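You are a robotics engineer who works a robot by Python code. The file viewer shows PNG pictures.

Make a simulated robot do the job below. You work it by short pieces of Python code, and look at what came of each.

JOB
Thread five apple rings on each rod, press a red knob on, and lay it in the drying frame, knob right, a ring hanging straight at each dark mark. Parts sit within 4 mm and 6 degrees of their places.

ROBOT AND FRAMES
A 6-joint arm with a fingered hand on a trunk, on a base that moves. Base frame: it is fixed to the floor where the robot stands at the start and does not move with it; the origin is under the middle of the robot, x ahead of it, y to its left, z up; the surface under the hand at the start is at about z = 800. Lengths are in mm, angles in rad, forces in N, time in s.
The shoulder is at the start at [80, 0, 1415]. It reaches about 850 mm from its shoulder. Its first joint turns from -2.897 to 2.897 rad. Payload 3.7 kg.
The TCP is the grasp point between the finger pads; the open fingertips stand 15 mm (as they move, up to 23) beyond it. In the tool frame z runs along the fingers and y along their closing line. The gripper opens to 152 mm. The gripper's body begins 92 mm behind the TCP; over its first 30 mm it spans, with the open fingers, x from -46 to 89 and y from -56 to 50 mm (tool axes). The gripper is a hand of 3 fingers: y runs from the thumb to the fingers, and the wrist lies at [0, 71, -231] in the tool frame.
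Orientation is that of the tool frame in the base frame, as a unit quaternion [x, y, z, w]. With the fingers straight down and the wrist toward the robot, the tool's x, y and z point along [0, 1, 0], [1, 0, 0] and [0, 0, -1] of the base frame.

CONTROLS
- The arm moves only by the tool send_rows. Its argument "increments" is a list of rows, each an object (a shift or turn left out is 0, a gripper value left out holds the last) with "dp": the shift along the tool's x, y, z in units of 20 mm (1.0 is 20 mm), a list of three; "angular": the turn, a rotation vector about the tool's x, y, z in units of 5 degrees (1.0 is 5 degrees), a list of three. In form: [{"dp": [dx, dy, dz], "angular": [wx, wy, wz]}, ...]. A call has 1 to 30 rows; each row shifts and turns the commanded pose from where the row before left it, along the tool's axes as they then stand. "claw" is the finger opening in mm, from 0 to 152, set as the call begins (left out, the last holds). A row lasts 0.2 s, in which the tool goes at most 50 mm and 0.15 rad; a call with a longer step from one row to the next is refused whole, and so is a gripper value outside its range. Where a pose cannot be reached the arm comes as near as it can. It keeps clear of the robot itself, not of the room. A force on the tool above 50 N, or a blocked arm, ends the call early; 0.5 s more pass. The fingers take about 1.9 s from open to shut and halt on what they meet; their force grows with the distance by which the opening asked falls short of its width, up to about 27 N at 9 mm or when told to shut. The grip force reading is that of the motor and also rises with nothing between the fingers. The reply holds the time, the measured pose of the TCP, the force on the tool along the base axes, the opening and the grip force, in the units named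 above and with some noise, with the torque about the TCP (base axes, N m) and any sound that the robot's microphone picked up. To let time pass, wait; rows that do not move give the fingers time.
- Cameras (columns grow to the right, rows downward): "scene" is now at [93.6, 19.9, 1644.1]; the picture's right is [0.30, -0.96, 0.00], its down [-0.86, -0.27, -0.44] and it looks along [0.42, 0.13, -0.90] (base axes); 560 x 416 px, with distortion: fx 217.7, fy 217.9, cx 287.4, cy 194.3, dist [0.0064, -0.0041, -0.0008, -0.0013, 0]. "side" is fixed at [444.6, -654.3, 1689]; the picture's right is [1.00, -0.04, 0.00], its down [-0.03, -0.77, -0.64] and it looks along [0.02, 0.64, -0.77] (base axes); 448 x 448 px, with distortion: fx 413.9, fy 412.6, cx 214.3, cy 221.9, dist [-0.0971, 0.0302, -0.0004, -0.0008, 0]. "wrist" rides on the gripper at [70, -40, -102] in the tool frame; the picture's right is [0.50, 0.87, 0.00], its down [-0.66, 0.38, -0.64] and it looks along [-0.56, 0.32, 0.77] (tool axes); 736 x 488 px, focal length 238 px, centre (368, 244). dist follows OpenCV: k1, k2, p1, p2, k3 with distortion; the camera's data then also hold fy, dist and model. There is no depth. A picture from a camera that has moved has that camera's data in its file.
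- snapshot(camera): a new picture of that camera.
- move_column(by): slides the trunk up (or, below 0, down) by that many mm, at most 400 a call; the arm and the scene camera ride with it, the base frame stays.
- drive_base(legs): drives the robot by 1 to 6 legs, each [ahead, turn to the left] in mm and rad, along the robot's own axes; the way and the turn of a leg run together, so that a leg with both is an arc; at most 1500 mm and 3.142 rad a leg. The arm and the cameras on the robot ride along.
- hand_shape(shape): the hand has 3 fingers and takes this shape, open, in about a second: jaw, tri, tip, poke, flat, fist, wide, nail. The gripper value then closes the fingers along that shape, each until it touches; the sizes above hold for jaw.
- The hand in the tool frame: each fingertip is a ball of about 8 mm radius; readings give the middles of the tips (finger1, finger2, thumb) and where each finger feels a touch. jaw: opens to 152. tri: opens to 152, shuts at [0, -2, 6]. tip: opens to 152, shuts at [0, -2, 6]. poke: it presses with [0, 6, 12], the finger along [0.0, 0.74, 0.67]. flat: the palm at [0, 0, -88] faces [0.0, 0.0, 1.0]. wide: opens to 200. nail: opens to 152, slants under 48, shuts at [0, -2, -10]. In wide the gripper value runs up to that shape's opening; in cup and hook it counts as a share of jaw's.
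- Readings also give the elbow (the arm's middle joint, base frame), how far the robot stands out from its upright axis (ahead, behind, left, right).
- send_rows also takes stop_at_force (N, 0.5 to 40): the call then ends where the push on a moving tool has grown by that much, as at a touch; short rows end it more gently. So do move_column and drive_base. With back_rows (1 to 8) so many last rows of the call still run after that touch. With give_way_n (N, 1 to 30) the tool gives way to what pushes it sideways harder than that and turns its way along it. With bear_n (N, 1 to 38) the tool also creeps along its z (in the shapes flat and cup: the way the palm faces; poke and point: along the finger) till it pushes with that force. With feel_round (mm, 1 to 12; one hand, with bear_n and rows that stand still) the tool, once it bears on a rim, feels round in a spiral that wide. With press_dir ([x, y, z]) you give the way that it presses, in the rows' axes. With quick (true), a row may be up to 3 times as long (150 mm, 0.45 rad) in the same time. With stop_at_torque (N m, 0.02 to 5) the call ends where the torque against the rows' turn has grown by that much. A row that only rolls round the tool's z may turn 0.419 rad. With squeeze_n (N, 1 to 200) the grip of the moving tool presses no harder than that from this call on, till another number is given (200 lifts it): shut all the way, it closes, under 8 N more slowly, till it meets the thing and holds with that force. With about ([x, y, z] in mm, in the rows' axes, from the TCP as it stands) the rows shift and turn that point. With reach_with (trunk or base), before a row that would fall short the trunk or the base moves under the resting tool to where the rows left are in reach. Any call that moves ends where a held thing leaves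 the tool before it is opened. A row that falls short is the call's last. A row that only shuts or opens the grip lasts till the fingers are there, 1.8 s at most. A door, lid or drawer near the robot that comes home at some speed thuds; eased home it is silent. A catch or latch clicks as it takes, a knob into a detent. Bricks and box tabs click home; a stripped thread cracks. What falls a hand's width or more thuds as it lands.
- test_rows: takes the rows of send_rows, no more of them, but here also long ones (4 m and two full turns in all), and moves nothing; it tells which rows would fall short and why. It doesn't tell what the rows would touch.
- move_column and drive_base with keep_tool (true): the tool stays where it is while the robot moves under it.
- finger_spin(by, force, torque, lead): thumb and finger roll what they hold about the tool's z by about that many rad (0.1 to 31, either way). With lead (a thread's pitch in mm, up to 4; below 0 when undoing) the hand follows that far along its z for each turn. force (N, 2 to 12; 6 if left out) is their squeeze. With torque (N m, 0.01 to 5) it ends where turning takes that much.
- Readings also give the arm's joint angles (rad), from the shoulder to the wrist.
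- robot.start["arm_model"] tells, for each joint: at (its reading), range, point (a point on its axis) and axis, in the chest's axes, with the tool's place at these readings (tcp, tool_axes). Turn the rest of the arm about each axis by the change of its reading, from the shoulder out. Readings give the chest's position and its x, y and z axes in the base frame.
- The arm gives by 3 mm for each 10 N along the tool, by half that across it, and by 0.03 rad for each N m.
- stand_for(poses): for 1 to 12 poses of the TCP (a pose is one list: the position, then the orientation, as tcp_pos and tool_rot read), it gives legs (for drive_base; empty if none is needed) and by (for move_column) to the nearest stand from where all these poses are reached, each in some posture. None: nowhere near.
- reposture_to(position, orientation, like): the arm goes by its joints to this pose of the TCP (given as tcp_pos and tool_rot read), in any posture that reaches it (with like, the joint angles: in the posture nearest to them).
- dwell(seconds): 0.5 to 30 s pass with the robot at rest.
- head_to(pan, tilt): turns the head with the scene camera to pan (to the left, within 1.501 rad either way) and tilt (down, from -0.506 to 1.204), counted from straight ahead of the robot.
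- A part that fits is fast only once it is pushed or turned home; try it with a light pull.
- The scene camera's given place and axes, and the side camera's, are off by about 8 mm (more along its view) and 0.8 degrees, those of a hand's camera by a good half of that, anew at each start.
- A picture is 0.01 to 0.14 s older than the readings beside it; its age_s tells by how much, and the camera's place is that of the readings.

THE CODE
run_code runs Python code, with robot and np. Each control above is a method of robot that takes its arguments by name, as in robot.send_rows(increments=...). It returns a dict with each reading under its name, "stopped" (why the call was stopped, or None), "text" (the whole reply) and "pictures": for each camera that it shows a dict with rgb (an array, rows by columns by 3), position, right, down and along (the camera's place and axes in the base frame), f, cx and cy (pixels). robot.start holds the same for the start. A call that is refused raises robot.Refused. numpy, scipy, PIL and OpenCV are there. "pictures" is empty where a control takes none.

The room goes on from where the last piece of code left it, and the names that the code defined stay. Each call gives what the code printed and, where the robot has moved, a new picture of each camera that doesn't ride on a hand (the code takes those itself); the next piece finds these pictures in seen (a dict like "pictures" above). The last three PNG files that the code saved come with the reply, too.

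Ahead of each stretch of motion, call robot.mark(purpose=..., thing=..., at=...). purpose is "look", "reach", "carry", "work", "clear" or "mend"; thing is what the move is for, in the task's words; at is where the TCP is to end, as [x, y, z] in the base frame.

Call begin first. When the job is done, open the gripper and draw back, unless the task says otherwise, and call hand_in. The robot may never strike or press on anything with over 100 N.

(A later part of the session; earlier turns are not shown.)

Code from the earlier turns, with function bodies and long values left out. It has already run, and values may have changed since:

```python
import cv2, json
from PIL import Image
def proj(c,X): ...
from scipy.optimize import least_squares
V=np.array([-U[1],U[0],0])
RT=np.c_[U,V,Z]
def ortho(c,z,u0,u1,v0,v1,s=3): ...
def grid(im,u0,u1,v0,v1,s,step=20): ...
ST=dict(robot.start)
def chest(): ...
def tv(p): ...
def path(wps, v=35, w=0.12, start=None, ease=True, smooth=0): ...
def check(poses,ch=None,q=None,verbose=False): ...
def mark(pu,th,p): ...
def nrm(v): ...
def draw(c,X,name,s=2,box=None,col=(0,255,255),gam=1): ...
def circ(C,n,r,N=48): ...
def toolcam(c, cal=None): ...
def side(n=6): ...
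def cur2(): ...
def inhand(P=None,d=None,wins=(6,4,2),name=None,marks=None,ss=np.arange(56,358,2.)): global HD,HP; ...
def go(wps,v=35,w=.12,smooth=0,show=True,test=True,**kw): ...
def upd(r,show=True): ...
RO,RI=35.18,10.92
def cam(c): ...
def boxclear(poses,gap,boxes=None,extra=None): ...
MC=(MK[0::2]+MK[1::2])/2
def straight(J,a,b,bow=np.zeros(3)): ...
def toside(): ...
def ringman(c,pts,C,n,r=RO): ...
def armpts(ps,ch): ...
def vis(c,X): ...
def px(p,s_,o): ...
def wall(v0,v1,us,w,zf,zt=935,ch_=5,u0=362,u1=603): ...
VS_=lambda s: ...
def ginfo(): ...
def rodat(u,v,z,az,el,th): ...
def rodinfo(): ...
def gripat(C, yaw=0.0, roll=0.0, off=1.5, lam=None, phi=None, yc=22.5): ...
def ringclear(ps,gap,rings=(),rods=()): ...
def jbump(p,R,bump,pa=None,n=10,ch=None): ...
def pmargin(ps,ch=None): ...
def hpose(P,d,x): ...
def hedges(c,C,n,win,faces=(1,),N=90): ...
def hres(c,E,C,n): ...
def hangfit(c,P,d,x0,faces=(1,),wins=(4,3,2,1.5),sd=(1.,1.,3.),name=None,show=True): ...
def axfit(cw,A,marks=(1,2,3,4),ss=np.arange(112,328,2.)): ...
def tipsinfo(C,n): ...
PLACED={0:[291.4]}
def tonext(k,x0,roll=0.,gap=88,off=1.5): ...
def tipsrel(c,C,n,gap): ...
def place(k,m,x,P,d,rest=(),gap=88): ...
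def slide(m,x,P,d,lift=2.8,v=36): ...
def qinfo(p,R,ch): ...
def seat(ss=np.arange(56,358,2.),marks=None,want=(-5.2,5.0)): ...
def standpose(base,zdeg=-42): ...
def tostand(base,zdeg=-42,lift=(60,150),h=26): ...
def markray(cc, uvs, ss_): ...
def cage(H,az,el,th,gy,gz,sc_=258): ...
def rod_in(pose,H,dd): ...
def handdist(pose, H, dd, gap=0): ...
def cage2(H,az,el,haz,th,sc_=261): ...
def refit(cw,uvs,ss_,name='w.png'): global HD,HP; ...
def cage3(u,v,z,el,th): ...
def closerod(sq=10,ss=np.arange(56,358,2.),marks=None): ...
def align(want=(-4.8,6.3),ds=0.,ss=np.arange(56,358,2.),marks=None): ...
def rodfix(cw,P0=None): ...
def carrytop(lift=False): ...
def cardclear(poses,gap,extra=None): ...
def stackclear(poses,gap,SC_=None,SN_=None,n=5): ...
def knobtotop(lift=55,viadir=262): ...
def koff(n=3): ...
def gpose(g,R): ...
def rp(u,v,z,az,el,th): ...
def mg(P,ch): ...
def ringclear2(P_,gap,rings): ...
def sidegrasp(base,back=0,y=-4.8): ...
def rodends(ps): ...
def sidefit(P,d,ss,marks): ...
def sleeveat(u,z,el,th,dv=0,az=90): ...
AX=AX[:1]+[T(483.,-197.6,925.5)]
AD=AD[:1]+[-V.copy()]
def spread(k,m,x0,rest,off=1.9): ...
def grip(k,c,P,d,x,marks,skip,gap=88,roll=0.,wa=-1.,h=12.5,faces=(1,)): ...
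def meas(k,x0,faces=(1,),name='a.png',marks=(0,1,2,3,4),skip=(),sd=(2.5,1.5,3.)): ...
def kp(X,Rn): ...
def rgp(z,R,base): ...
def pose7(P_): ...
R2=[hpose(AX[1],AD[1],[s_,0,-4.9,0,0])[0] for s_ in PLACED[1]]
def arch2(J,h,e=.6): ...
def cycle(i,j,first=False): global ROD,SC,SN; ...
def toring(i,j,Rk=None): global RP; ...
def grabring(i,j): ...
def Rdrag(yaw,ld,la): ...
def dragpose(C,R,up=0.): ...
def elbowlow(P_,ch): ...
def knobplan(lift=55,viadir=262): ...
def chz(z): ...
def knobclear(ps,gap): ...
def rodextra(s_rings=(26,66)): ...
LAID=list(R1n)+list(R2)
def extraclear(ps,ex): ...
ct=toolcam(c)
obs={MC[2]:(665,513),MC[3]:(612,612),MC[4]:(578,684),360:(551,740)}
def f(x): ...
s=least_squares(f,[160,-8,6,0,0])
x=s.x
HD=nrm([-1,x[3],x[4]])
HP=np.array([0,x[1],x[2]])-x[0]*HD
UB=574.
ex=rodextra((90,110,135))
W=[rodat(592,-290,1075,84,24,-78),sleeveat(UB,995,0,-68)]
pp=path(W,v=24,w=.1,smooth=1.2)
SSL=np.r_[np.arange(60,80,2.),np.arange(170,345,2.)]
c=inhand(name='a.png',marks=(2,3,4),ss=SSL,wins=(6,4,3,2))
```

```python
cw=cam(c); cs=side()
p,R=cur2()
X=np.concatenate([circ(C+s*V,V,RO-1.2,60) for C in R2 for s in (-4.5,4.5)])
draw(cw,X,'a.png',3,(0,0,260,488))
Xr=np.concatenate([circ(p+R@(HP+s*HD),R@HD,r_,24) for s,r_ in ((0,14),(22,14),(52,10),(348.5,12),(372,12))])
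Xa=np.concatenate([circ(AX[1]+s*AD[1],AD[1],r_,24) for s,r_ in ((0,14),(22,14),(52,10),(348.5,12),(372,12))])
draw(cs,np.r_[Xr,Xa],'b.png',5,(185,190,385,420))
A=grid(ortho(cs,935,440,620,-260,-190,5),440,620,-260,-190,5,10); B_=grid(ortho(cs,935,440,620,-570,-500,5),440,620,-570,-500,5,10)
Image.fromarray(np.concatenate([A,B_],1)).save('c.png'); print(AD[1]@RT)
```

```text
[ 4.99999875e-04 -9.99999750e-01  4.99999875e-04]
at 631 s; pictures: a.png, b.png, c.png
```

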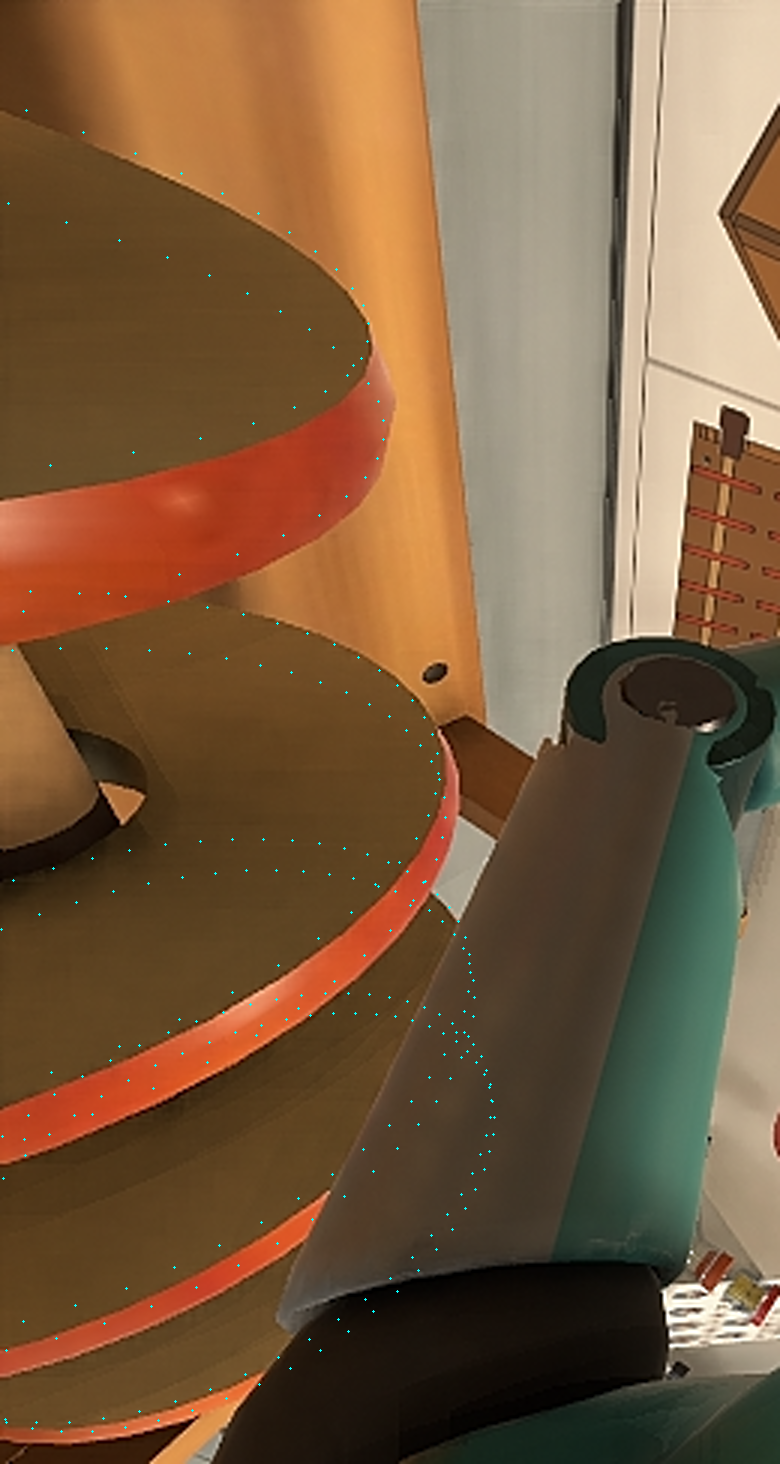

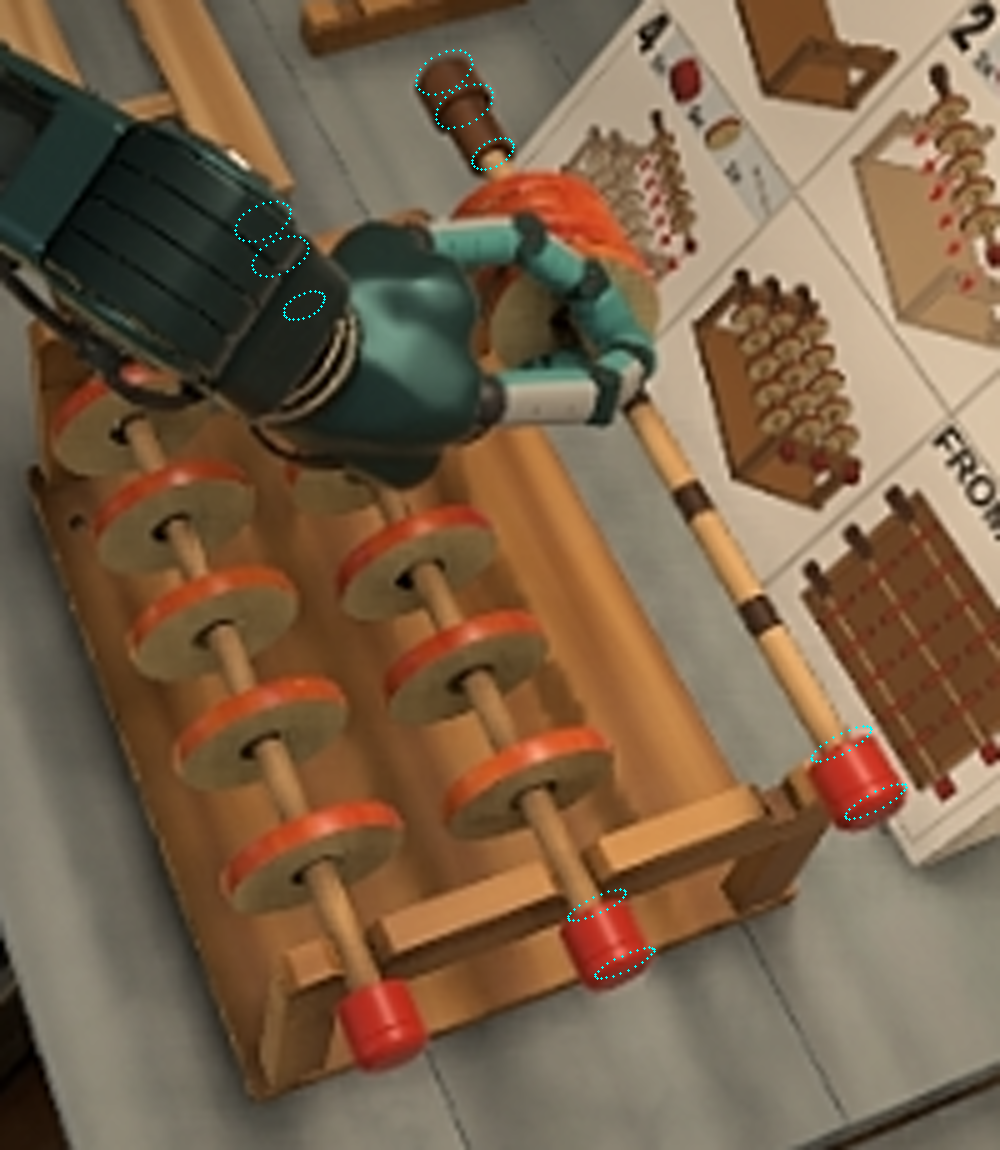

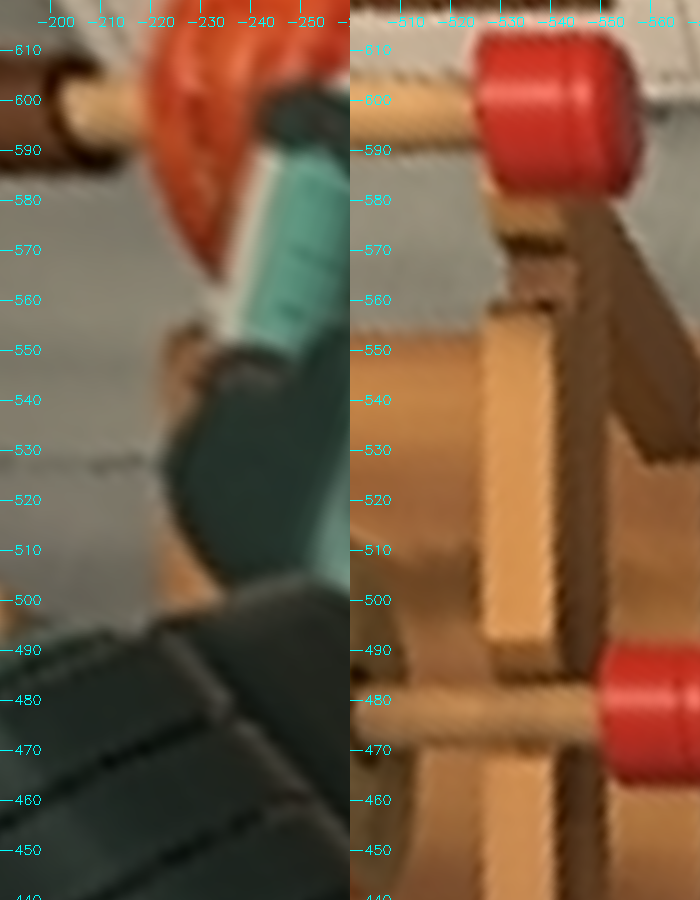

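```python
UB=573.4
r=go([sleeveat(UB,975,-2.5,-60),sleeveat(UB,957,-5.5,-53)],v=14,w=.08,smooth=.6)
print(ST['fingertips'])
c=inhand(name='a.png',marks=(2,3,4),ss=np.arange(170,345,2.),wins=(6,4,3,2)); rodinfo()
cs=side(); p,R=cur2()
Xr=np.concatenate([circ(p+R@(HP+s*HD),R@HD,r_,24) for s,r_ in ((0,14),(22,14),(52,10),(348.5,12),(372,12))])
draw(cs,Xr,'b.png',5,(185,190,385,420))
print(ringclear2((p,R),12,R2))
```

```text
t 633.0 stop: None tcp [ 576.5 -359.1  981.4] F [-0.5, -0.4, -2.5] gap 12.4 gf 19.2 q [ 0.68  0.12  1.76  0.18 -1.73 -0.88] cz 1465.2
   > touch: [[1.2, 0.0, 3.9], [-4.2, 0.7, 4.7], [0.3, -14.6, 5.7]]
[[3.0, 2.4, 2.2], [-5.7, 3.5, 2.8], [0.0, -19.4, 7.0]]
rod in hand: s 160.5 [ 0.  -8.8  6.1] [-0.995   0.0815 -0.0578] ([137], [30], 0.12)
grasp [ 575.6 -358.8  970.8] head [ 582.6 -199.5  952.9] knob [ 566.9 -556.9  992.9] az -92.5 el 6.4
{'body': 50, 'cam': 33, 'neck': 107, 'wrist': 173, 'f1': 73, 'f2': 72, 'thumb': 19}
at 633 s; pictures: scene, side, a.png, b.png
```

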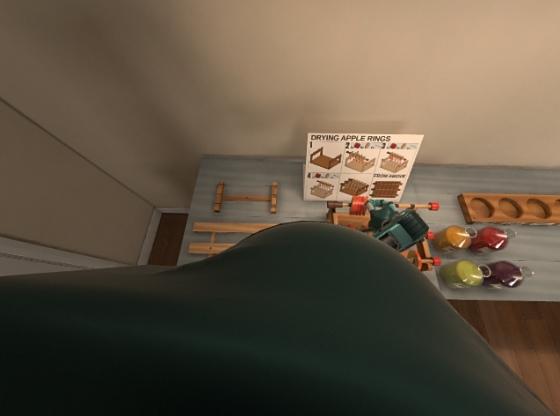

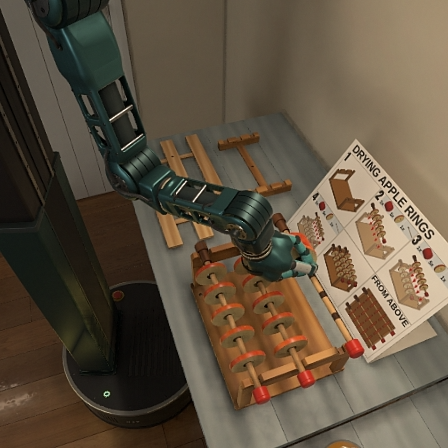

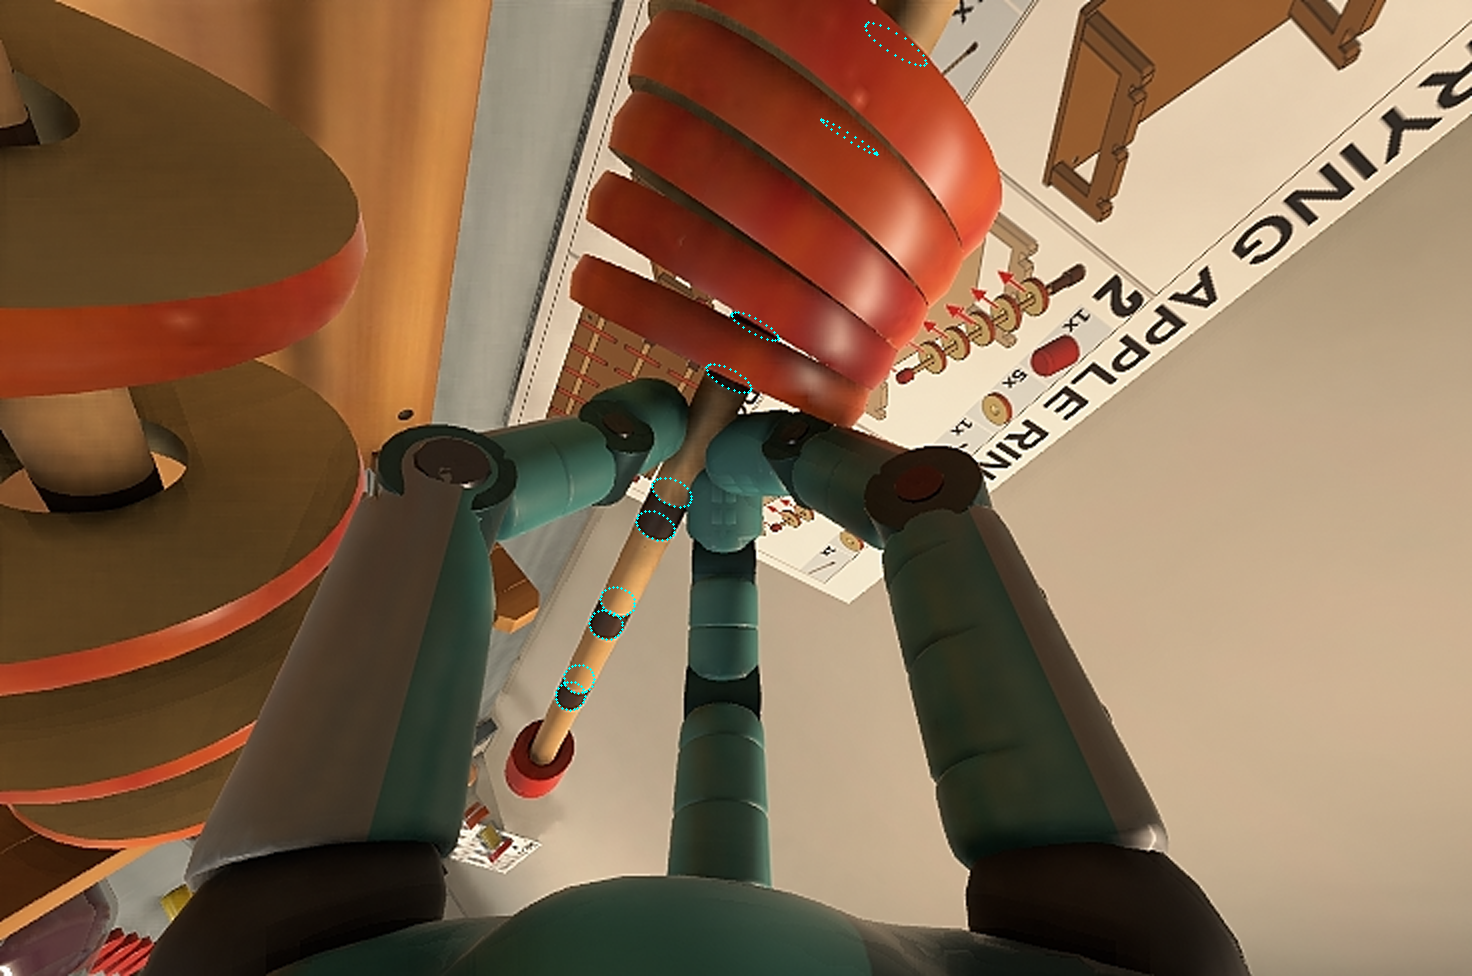

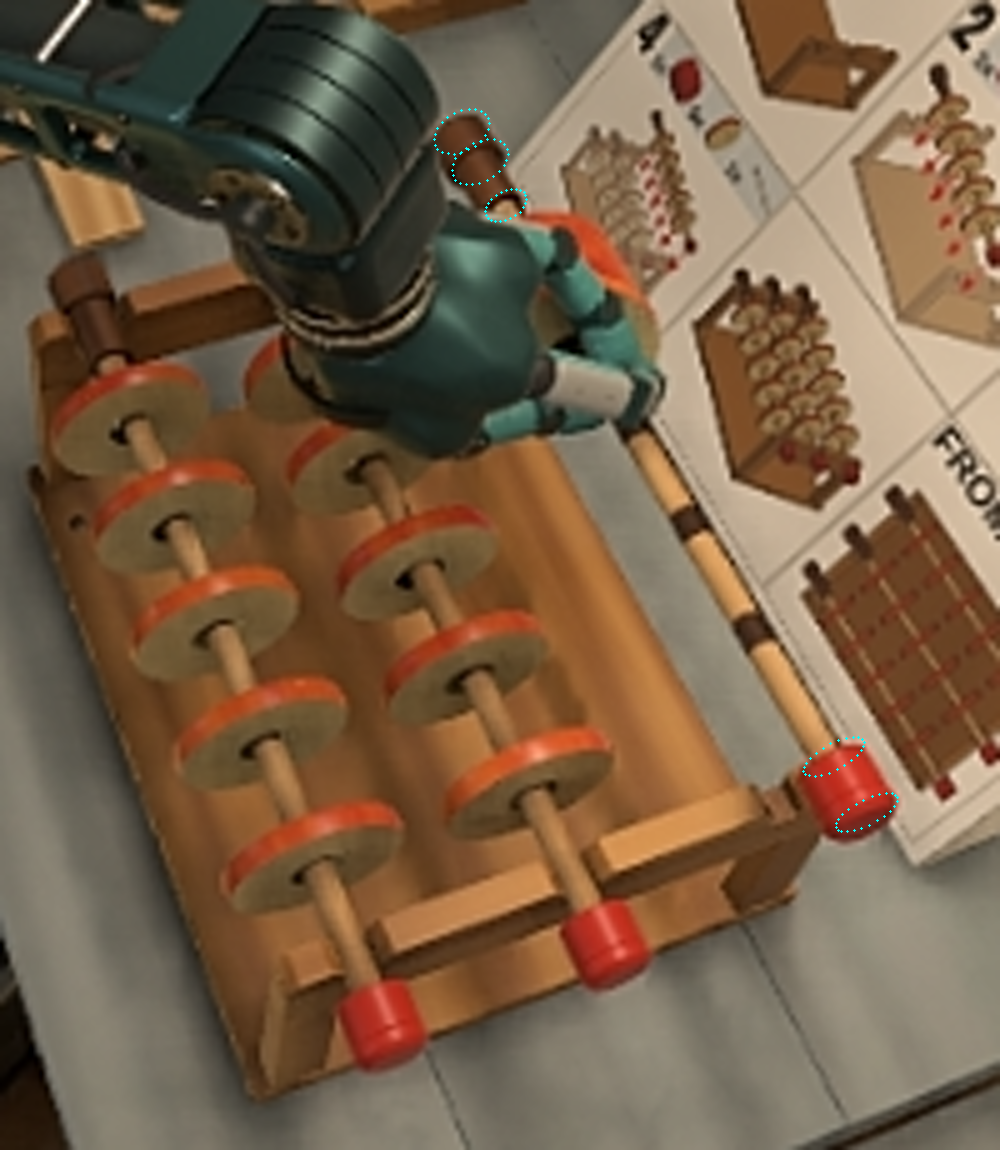

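```python
W=[sleeveat(UB-1,951,-6.4,-53),sleeveat(UB-1,937,-6.5,-52)]
for P_ in W+[sleeveat(UB,925.5,-6.8,-49),sleeveat(UB,925.5,-6.8,-47)]: print(ringclear2(P_,12,R2),qinfo(*P_,chest())[0])
r=go(W,v=7,w=.04,stop_at_force=3)
c=inhand(name='a.png',marks=(2,3,4),ss=np.arange(170,345,2.),wins=(6,4,3,2)); rodinfo()
cs=side(); p,R=cur2(); print('sleeve',tv(p+R@(HP+34*HD)))
Xr=np.concatenate([circ(p+R@(HP+s*HD),R@HD,r_,24) for s,r_ in ((0,14),(22,14),(52,10),(348.5,12),(372,12))])
draw(cs,Xr,'b.png',5,(185,190,385,420))
print(ringclear2((p,R),12,R2))
```

```text
{'body': 45, 'cam': 29, 'neck': 102, 'wrist': 168, 'f1': 66, 'f2': 67, 'thumb': 15} 0.29
{'body': 33, 'cam': 17, 'neck': 90, 'wrist': 156, 'f1': 59, 'f2': 59, 'thumb': 10} 0.32
{'body': 27, 'cam': 10, 'neck': 84, 'wrist': 150, 'f1': 55, 'f2': 55, 'thumb': 9} 0.32
{'body': 30, 'cam': 13, 'neck': 87, 'wrist': 153, 'f1': 56, 'f2': 56, 'thumb': 9} 0.29
t 634.5 stop: None tcp [ 571.7 -358.1  961.2] F [0.7, -0.5, -1.2] gap 11.8 gf 19.2 q [ 0.69  0.12  1.69  0.17 -1.68 -0.94] cz 1465.2
   > touch: [[1.2, -0.3, 5.1], [-3.9, 0.2, 4.7], [-0.3, -14.9, 5.8]]
rod in hand: s 160.8 [ 0.  -9.   5.8] [-0.9952  0.0828 -0.053 ] ([133], [30], 0.1)
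grasp [ 571.4 -356.2  951.3] head [ 570.7 -196.4  933.7] knob [ 572.3 -554.2  973.1] az -89.7 el 6.3
sleeve [ 570.9 -230.2  937.5]
{'body': 32, 'cam': 16, 'neck': 90, 'wrist': 156, 'f1': 58, 'f2': 58, 'thumb': 9}
at 634 s; pictures: scene, side, a.png, b.png
```

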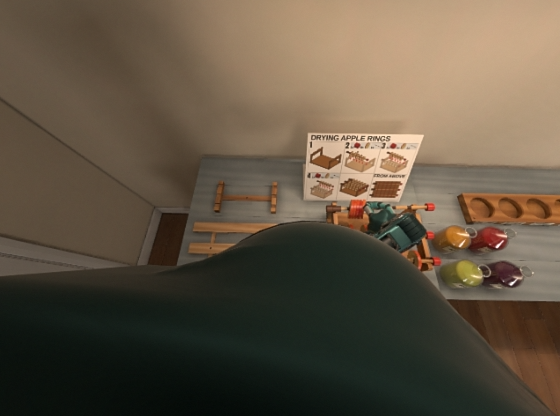

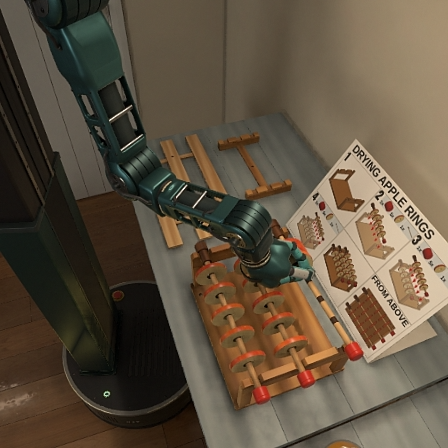

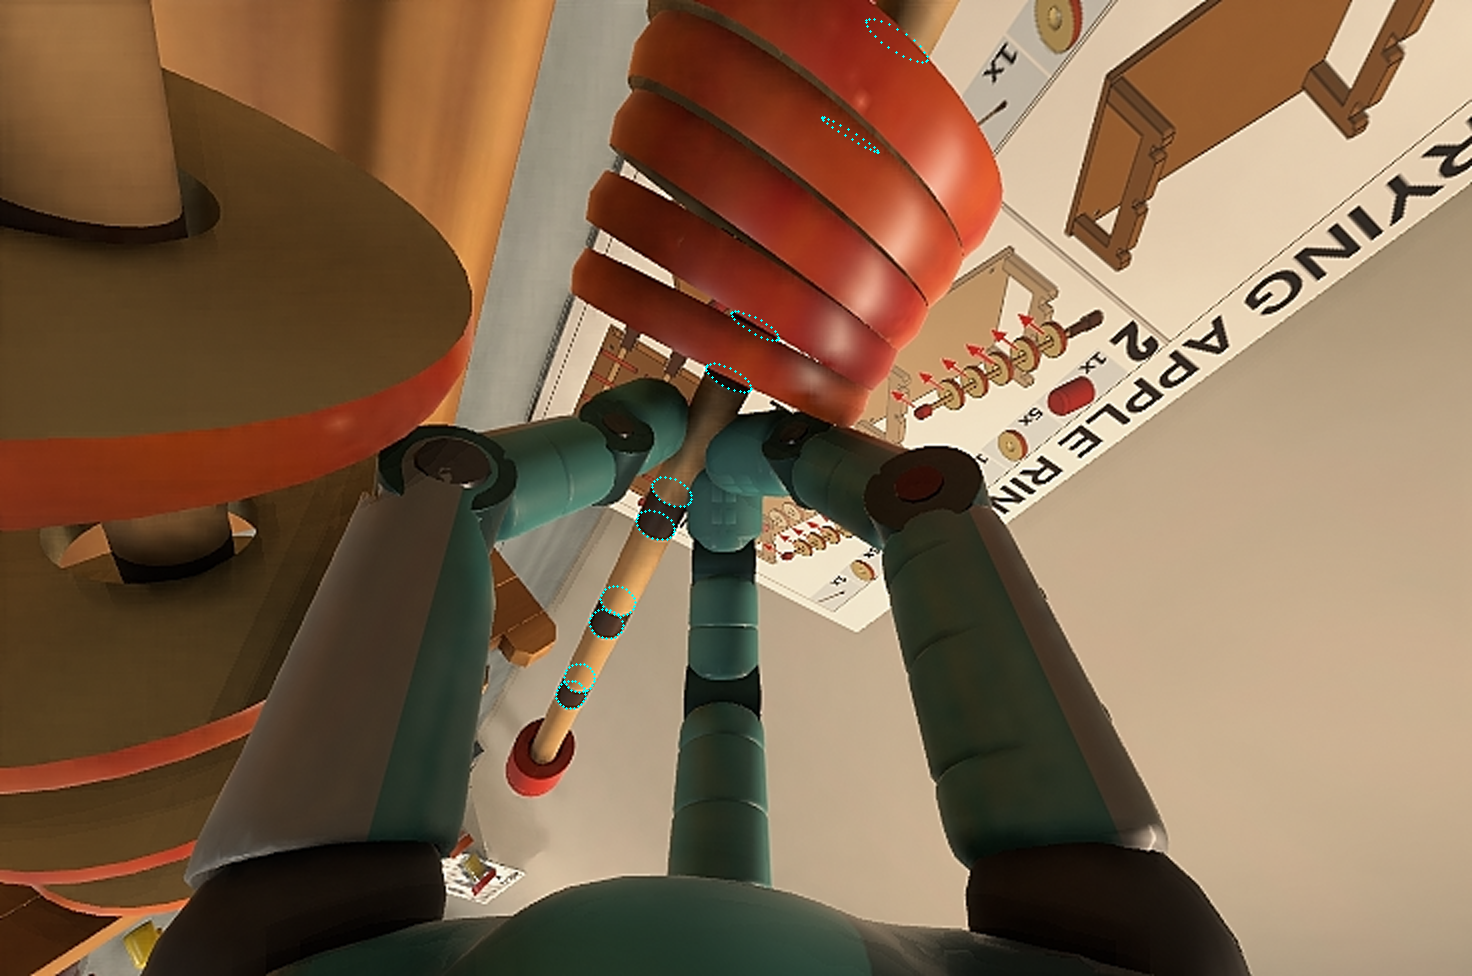

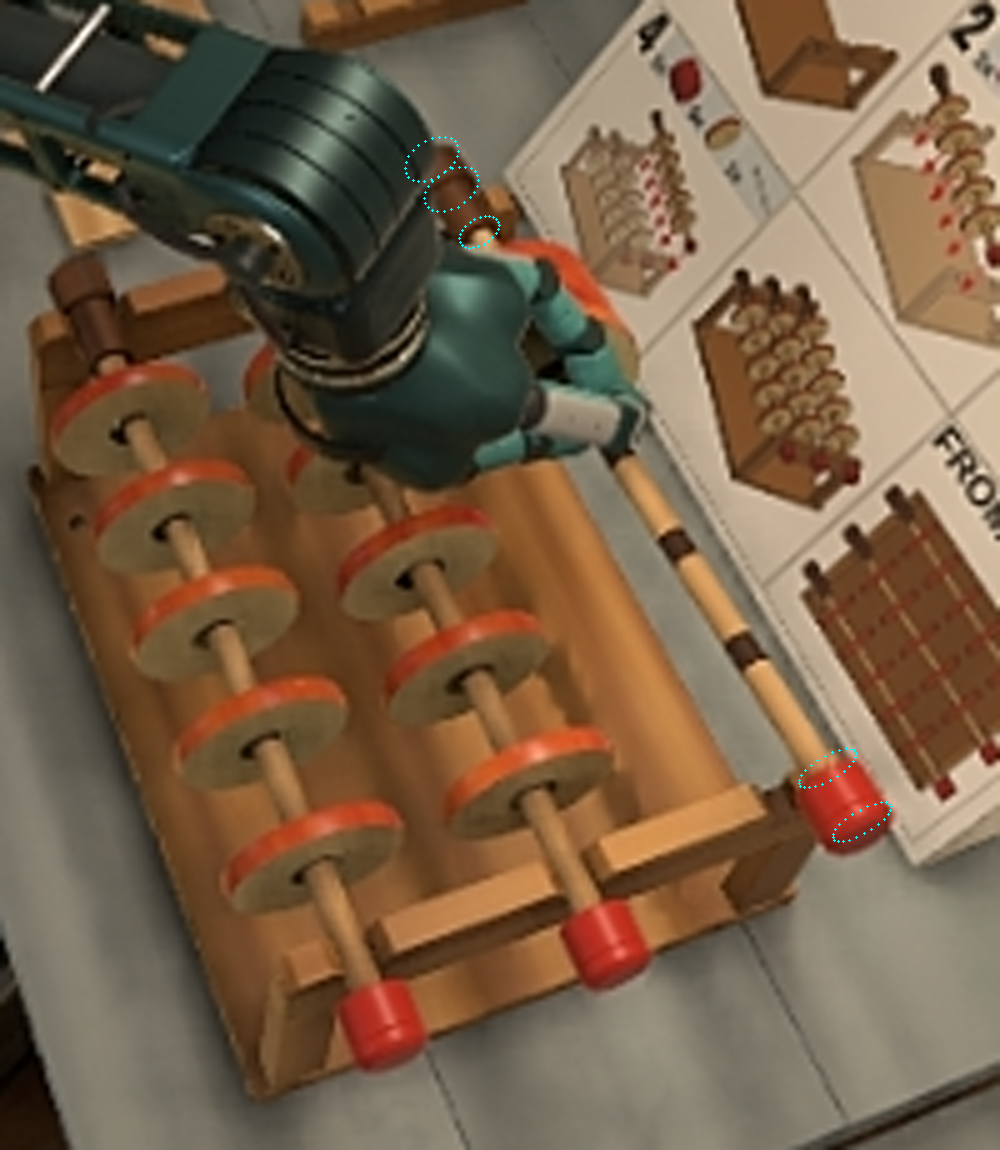

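```python
A=grid(ortho(cs,935,530,620,-270,-180,8),530,620,-270,-180,8,10); Image.fromarray(A).save('c.png')
sc=robot.snapshot(camera='scene')['pictures']['scene']
im=cv2.resize(sc['rgb'][185:235,315:445],None,fx=10,fy=10,interpolation=cv2.INTER_CUBIC); Image.fromarray(im).save('b.png')
```

```text
at 634 s; pictures: c.png, b.png
```

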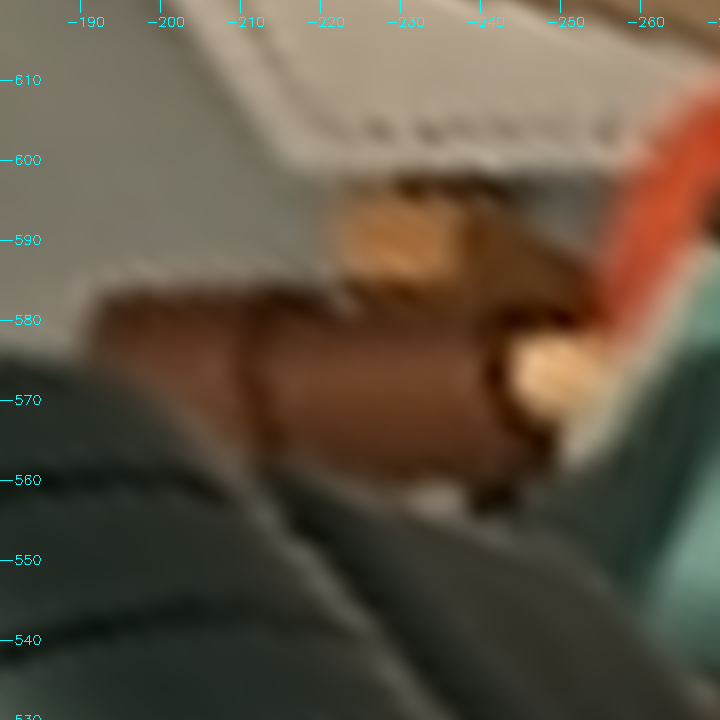

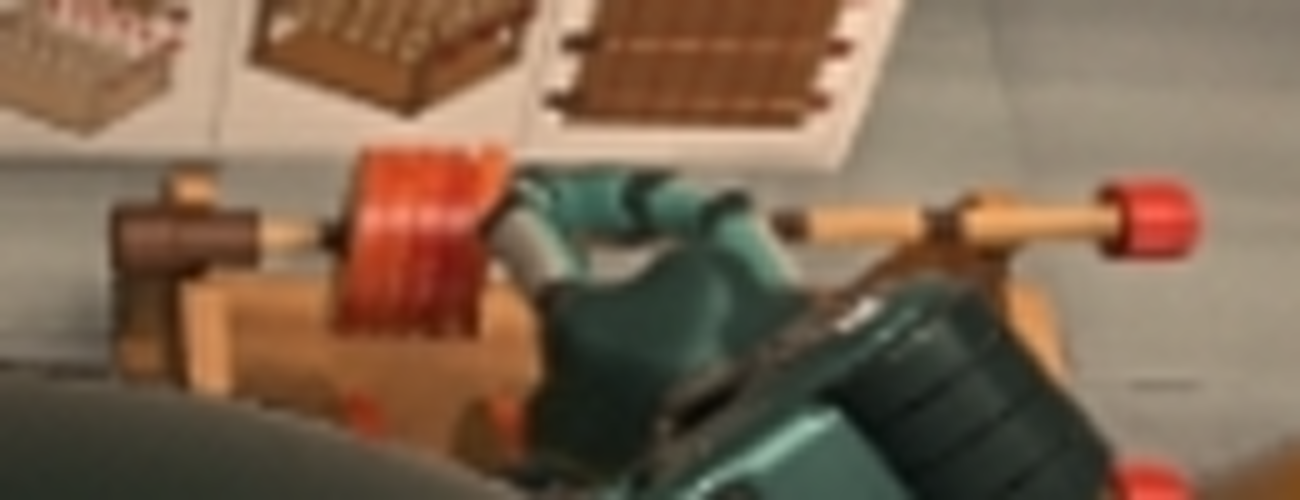

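```python
UB=571.8
W=[sleeveat(UB,926,-6.4,-48.5),sleeveat(UB,924.5,-3.0,-44.5)]
r=go(W,v=7,w=.04,stop_at_force=3.5)
c=inhand(name='a.png',marks=(2,3,4),ss=np.arange(170,345,2.),wins=(6,4,3,2)); rodinfo()
cs=side(); p,R=cur2(); print('sleeve',tv(p+R@(HP+34*HD)),'at right wall',tv(p+R@(HP+336*HD)))
zz=(p+R@(HP+336*HD))[2]
A=grid(ortho(cs,935,530,620,-580,-490,7),530,620,-580,-490,7,10);B_=grid(ortho(cs,zz,530,620,-580,-490,7),530,620,-580,-490,7,10); Image.fromarray(np.concatenate([A,B_],1)).save('c.png')
print(ringclear2((p,R),12,R2))
```

```text
t 636.1 stop: None tcp [ 575.2 -359.1  940.3] F [-0.3, 0.4, -0.8] gap 13.1 gf 18.7 q [ 0.64  0.2   1.57  0.09 -1.76 -0.89] cz 1465.2
   > touch: [[0.5, -0.3, 4.9], [-3.4, 0.1, 4.7], [0.1, -15.5, 6.5]]
rod in hand: s 160.5 [ 0.  -8.9  6. ] [-0.9968  0.069  -0.041 ] ([126], [30], 0.15)
grasp [ 572.5 -358.5  930.4] head [ 572.8 -198.1  925.5] knob [ 572.2 -557.9  936.5] az -90.1 el 1.8
sleeve [ 572.7 -232.   926.5] at right wall [ 572.2 -533.9  935.8]
{'body': 24, 'cam': 13, 'neck': 81, 'wrist': 147, 'f1': 53, 'f2': 51, 'thumb': 10}
at 636 s; pictures: scene, side, a.png, c.png
```

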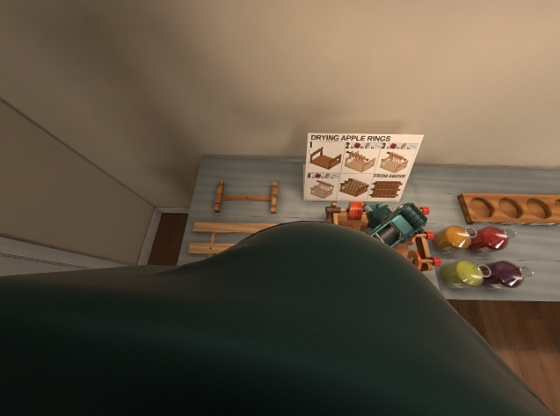

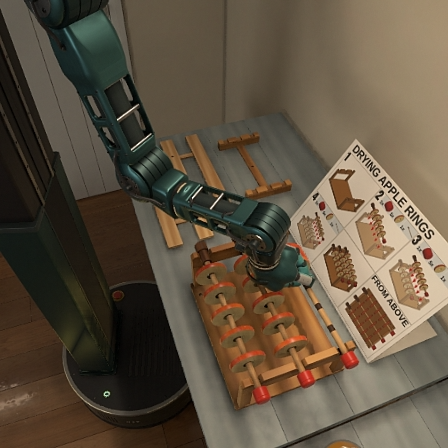

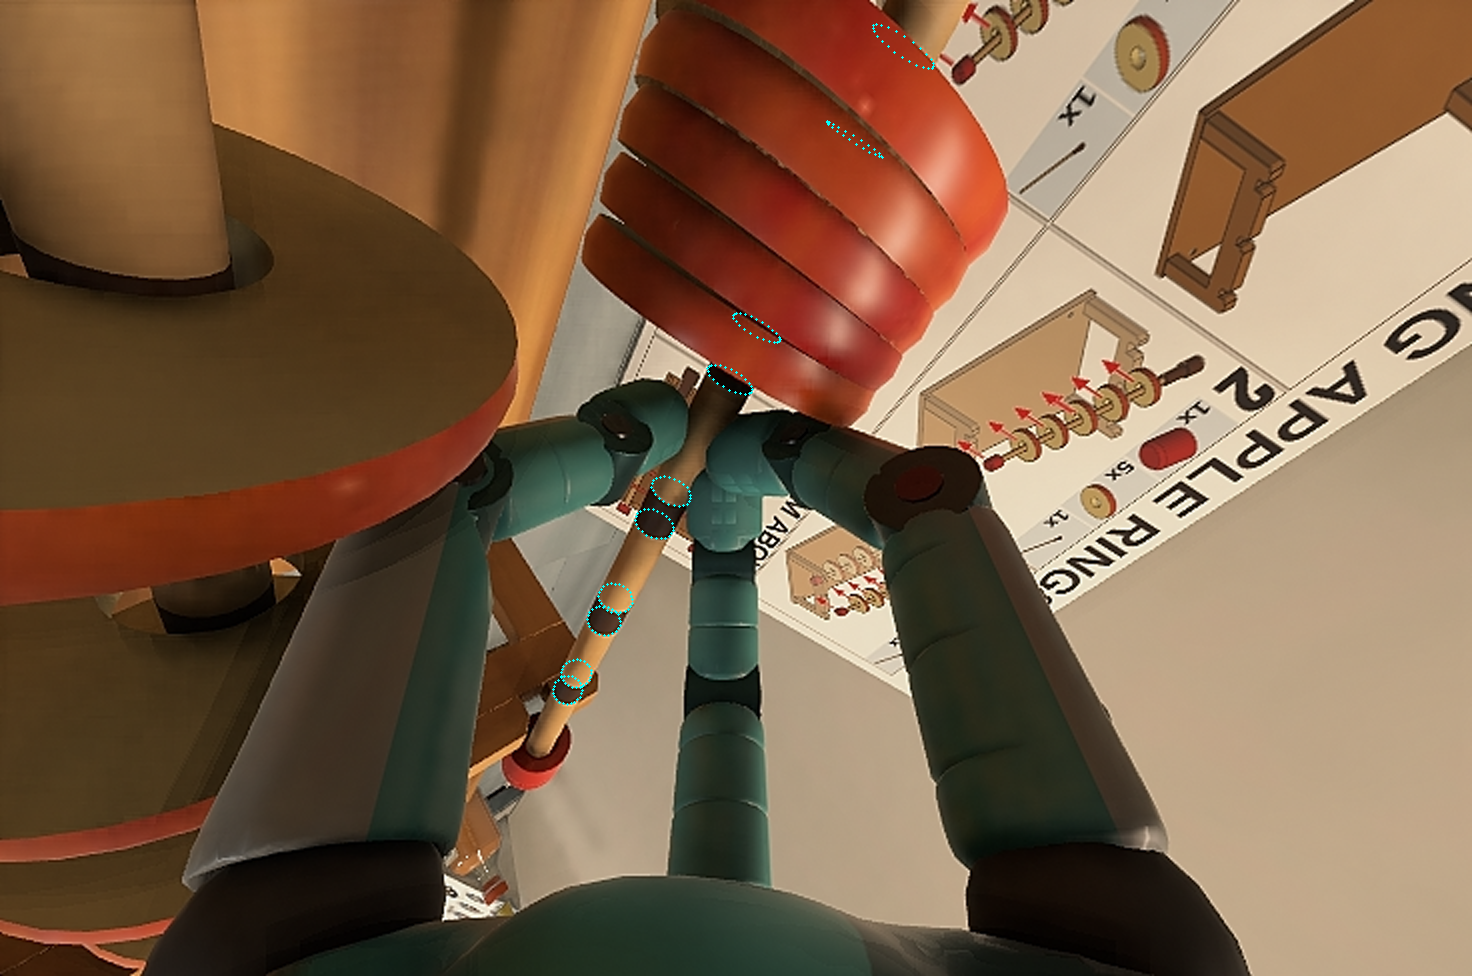

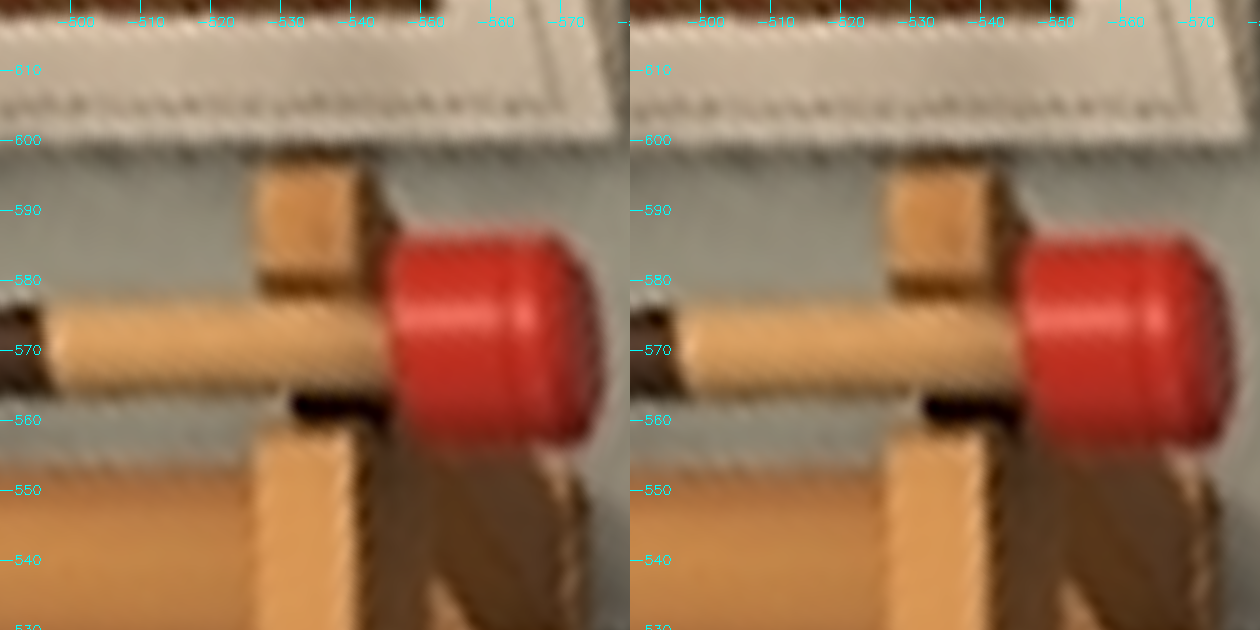

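```python
r=go([sleeveat(572.4,925.6,0.05,-42.5,dv=-.5)],v=4,w=.02,stop_at_force=3)
c=inhand(name='a.png',marks=(2,3,4),ss=np.arange(170,345,2.),wins=(6,4,3,2)); rodinfo()
cs=side(); p,R=cur2(); print('sleeve',tv(p+R@(HP+34*HD)),'at right wall',tv(p+R@(HP+336*HD)))
Image.fromarray(grid(ortho(cs,925,450,620,-580,-490,5),450,620,-580,-490,5,10)).save('c.png')
print(ringclear2((p,R),12,R2))
```

```text
t 637.4 stop: None tcp [ 574.9 -359.1  935.2] F [-0.3, -0.4, -1.9] gap 13.2 gf 19.2 q [ 0.64  0.23  1.52  0.09 -1.78 -0.89] cz 1465.2
   > touch: [[1.2, 0.1, 5.0], [-3.6, 0.8, 5.1], [0.6, -15.0, 6.1]]
rod in hand: s 160.6 [ 0.  -8.9  5.9] [-0.9967  0.0703 -0.0401] ([116], [30], 0.11)
grasp [ 573.2 -357.7  925.3] head [ 572.9 -197.1  925.5] knob [ 573.4 -557.1  925. ] az -89.9 el -0.1
sleeve [ 573.  -231.1  925.5] at right wall [ 573.4 -533.1  925.1]
{'body': 20, 'cam': 12, 'neck': 77, 'wrist': 143, 'f1': 53, 'f2': 50, 'thumb': 9}
at 637 s; pictures: scene, side, a.png, c.png
```

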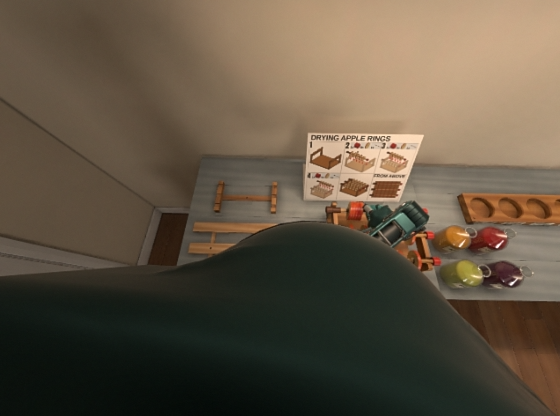

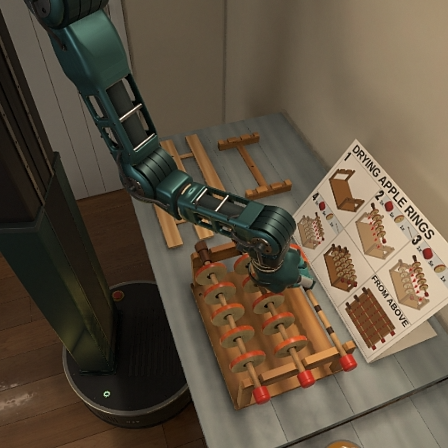

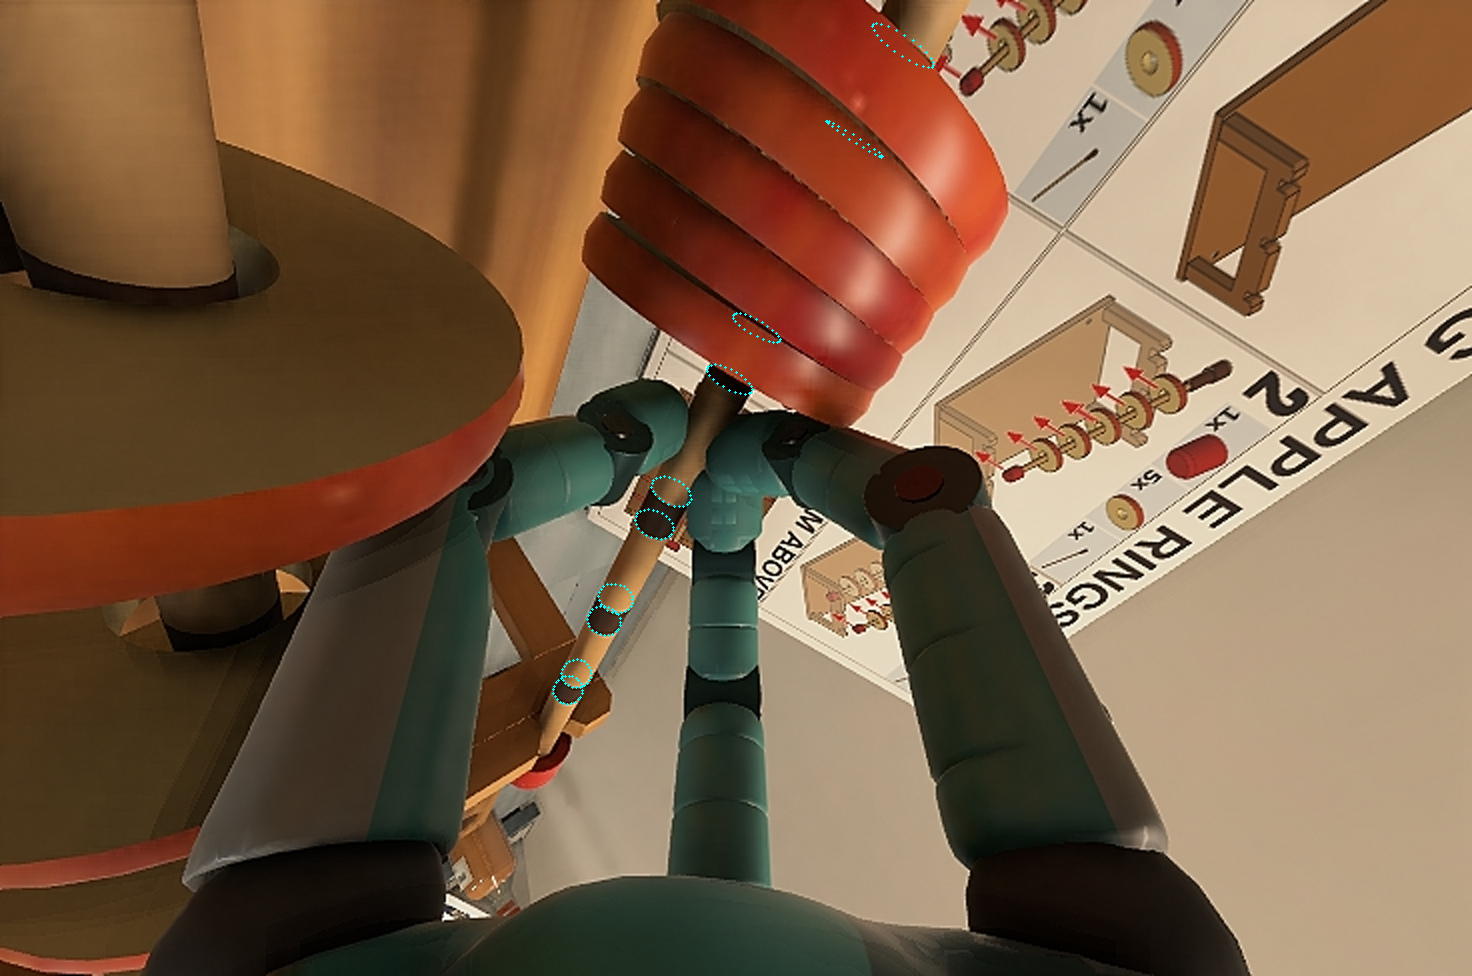

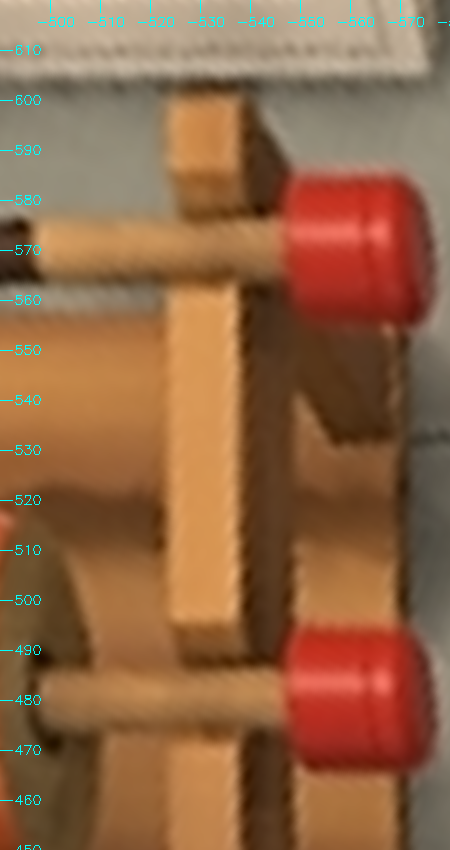

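```python
p,R=cur2()
AX=list(AX)+[p+R@HP]; AD=list(AD)+[nrm(-V)]; PLACED[2]=[]
dp=np.array([0,-2.2,0])+R.T@(-4.5*V)
print(ringclear2((p,R),32,R2),ringclear2((p+R@dp,R),32,R2))
mark('clear','loaded rod',p+R@dp)
h_={'dp':(dp/2/20).tolist()}
r=upd(robot.send_rows(increments=[{},{},h_,h_,{}],claw=32,squeeze_n=200))
p,R=cur2(); print(ST['fingertips'])
c=inhand(R.T@(AX[2]-p),R.T@AD[2],name='a.png',marks=(2,3,4),ss=np.arange(170,325,2.),wins=(6,4,3,2)); rodinfo()
```

```text
{'body': 20, 'cam': 12, 'neck': 77, 'wrist': 143, 'f1': 56, 'f2': 51, 'thumb': 9} {'body': 18, 'cam': 12, 'neck': 75, 'wrist': 142, 'f1': 54, 'f2': 50, 'thumb': 5}
t 639.3 stop: None tcp [ 572.8 -364.9  934.5] F [0.9, -0.4, -0.4] gap 33.5 gf 0.0 q [ 0.65  0.24  1.5   0.09 -1.77 -0.9 ] cz 1465.2
[[21.5, 12.9, 5.3], [-20.9, 12.2, 6.2], [0.2, -25.0, 5.1]]
rod in hand: s 164.6 [ 0.  -7.4  6.4] [-0.9967  0.0701 -0.0404] ([116], [30], 0.14)
grasp [ 572.2 -363.2  925. ] head [ 571.8 -198.5  925.2] knob [ 572.7 -558.5  924.7] az -89.9 el -0.1
at 639 s; pictures: scene, side, a.png
```

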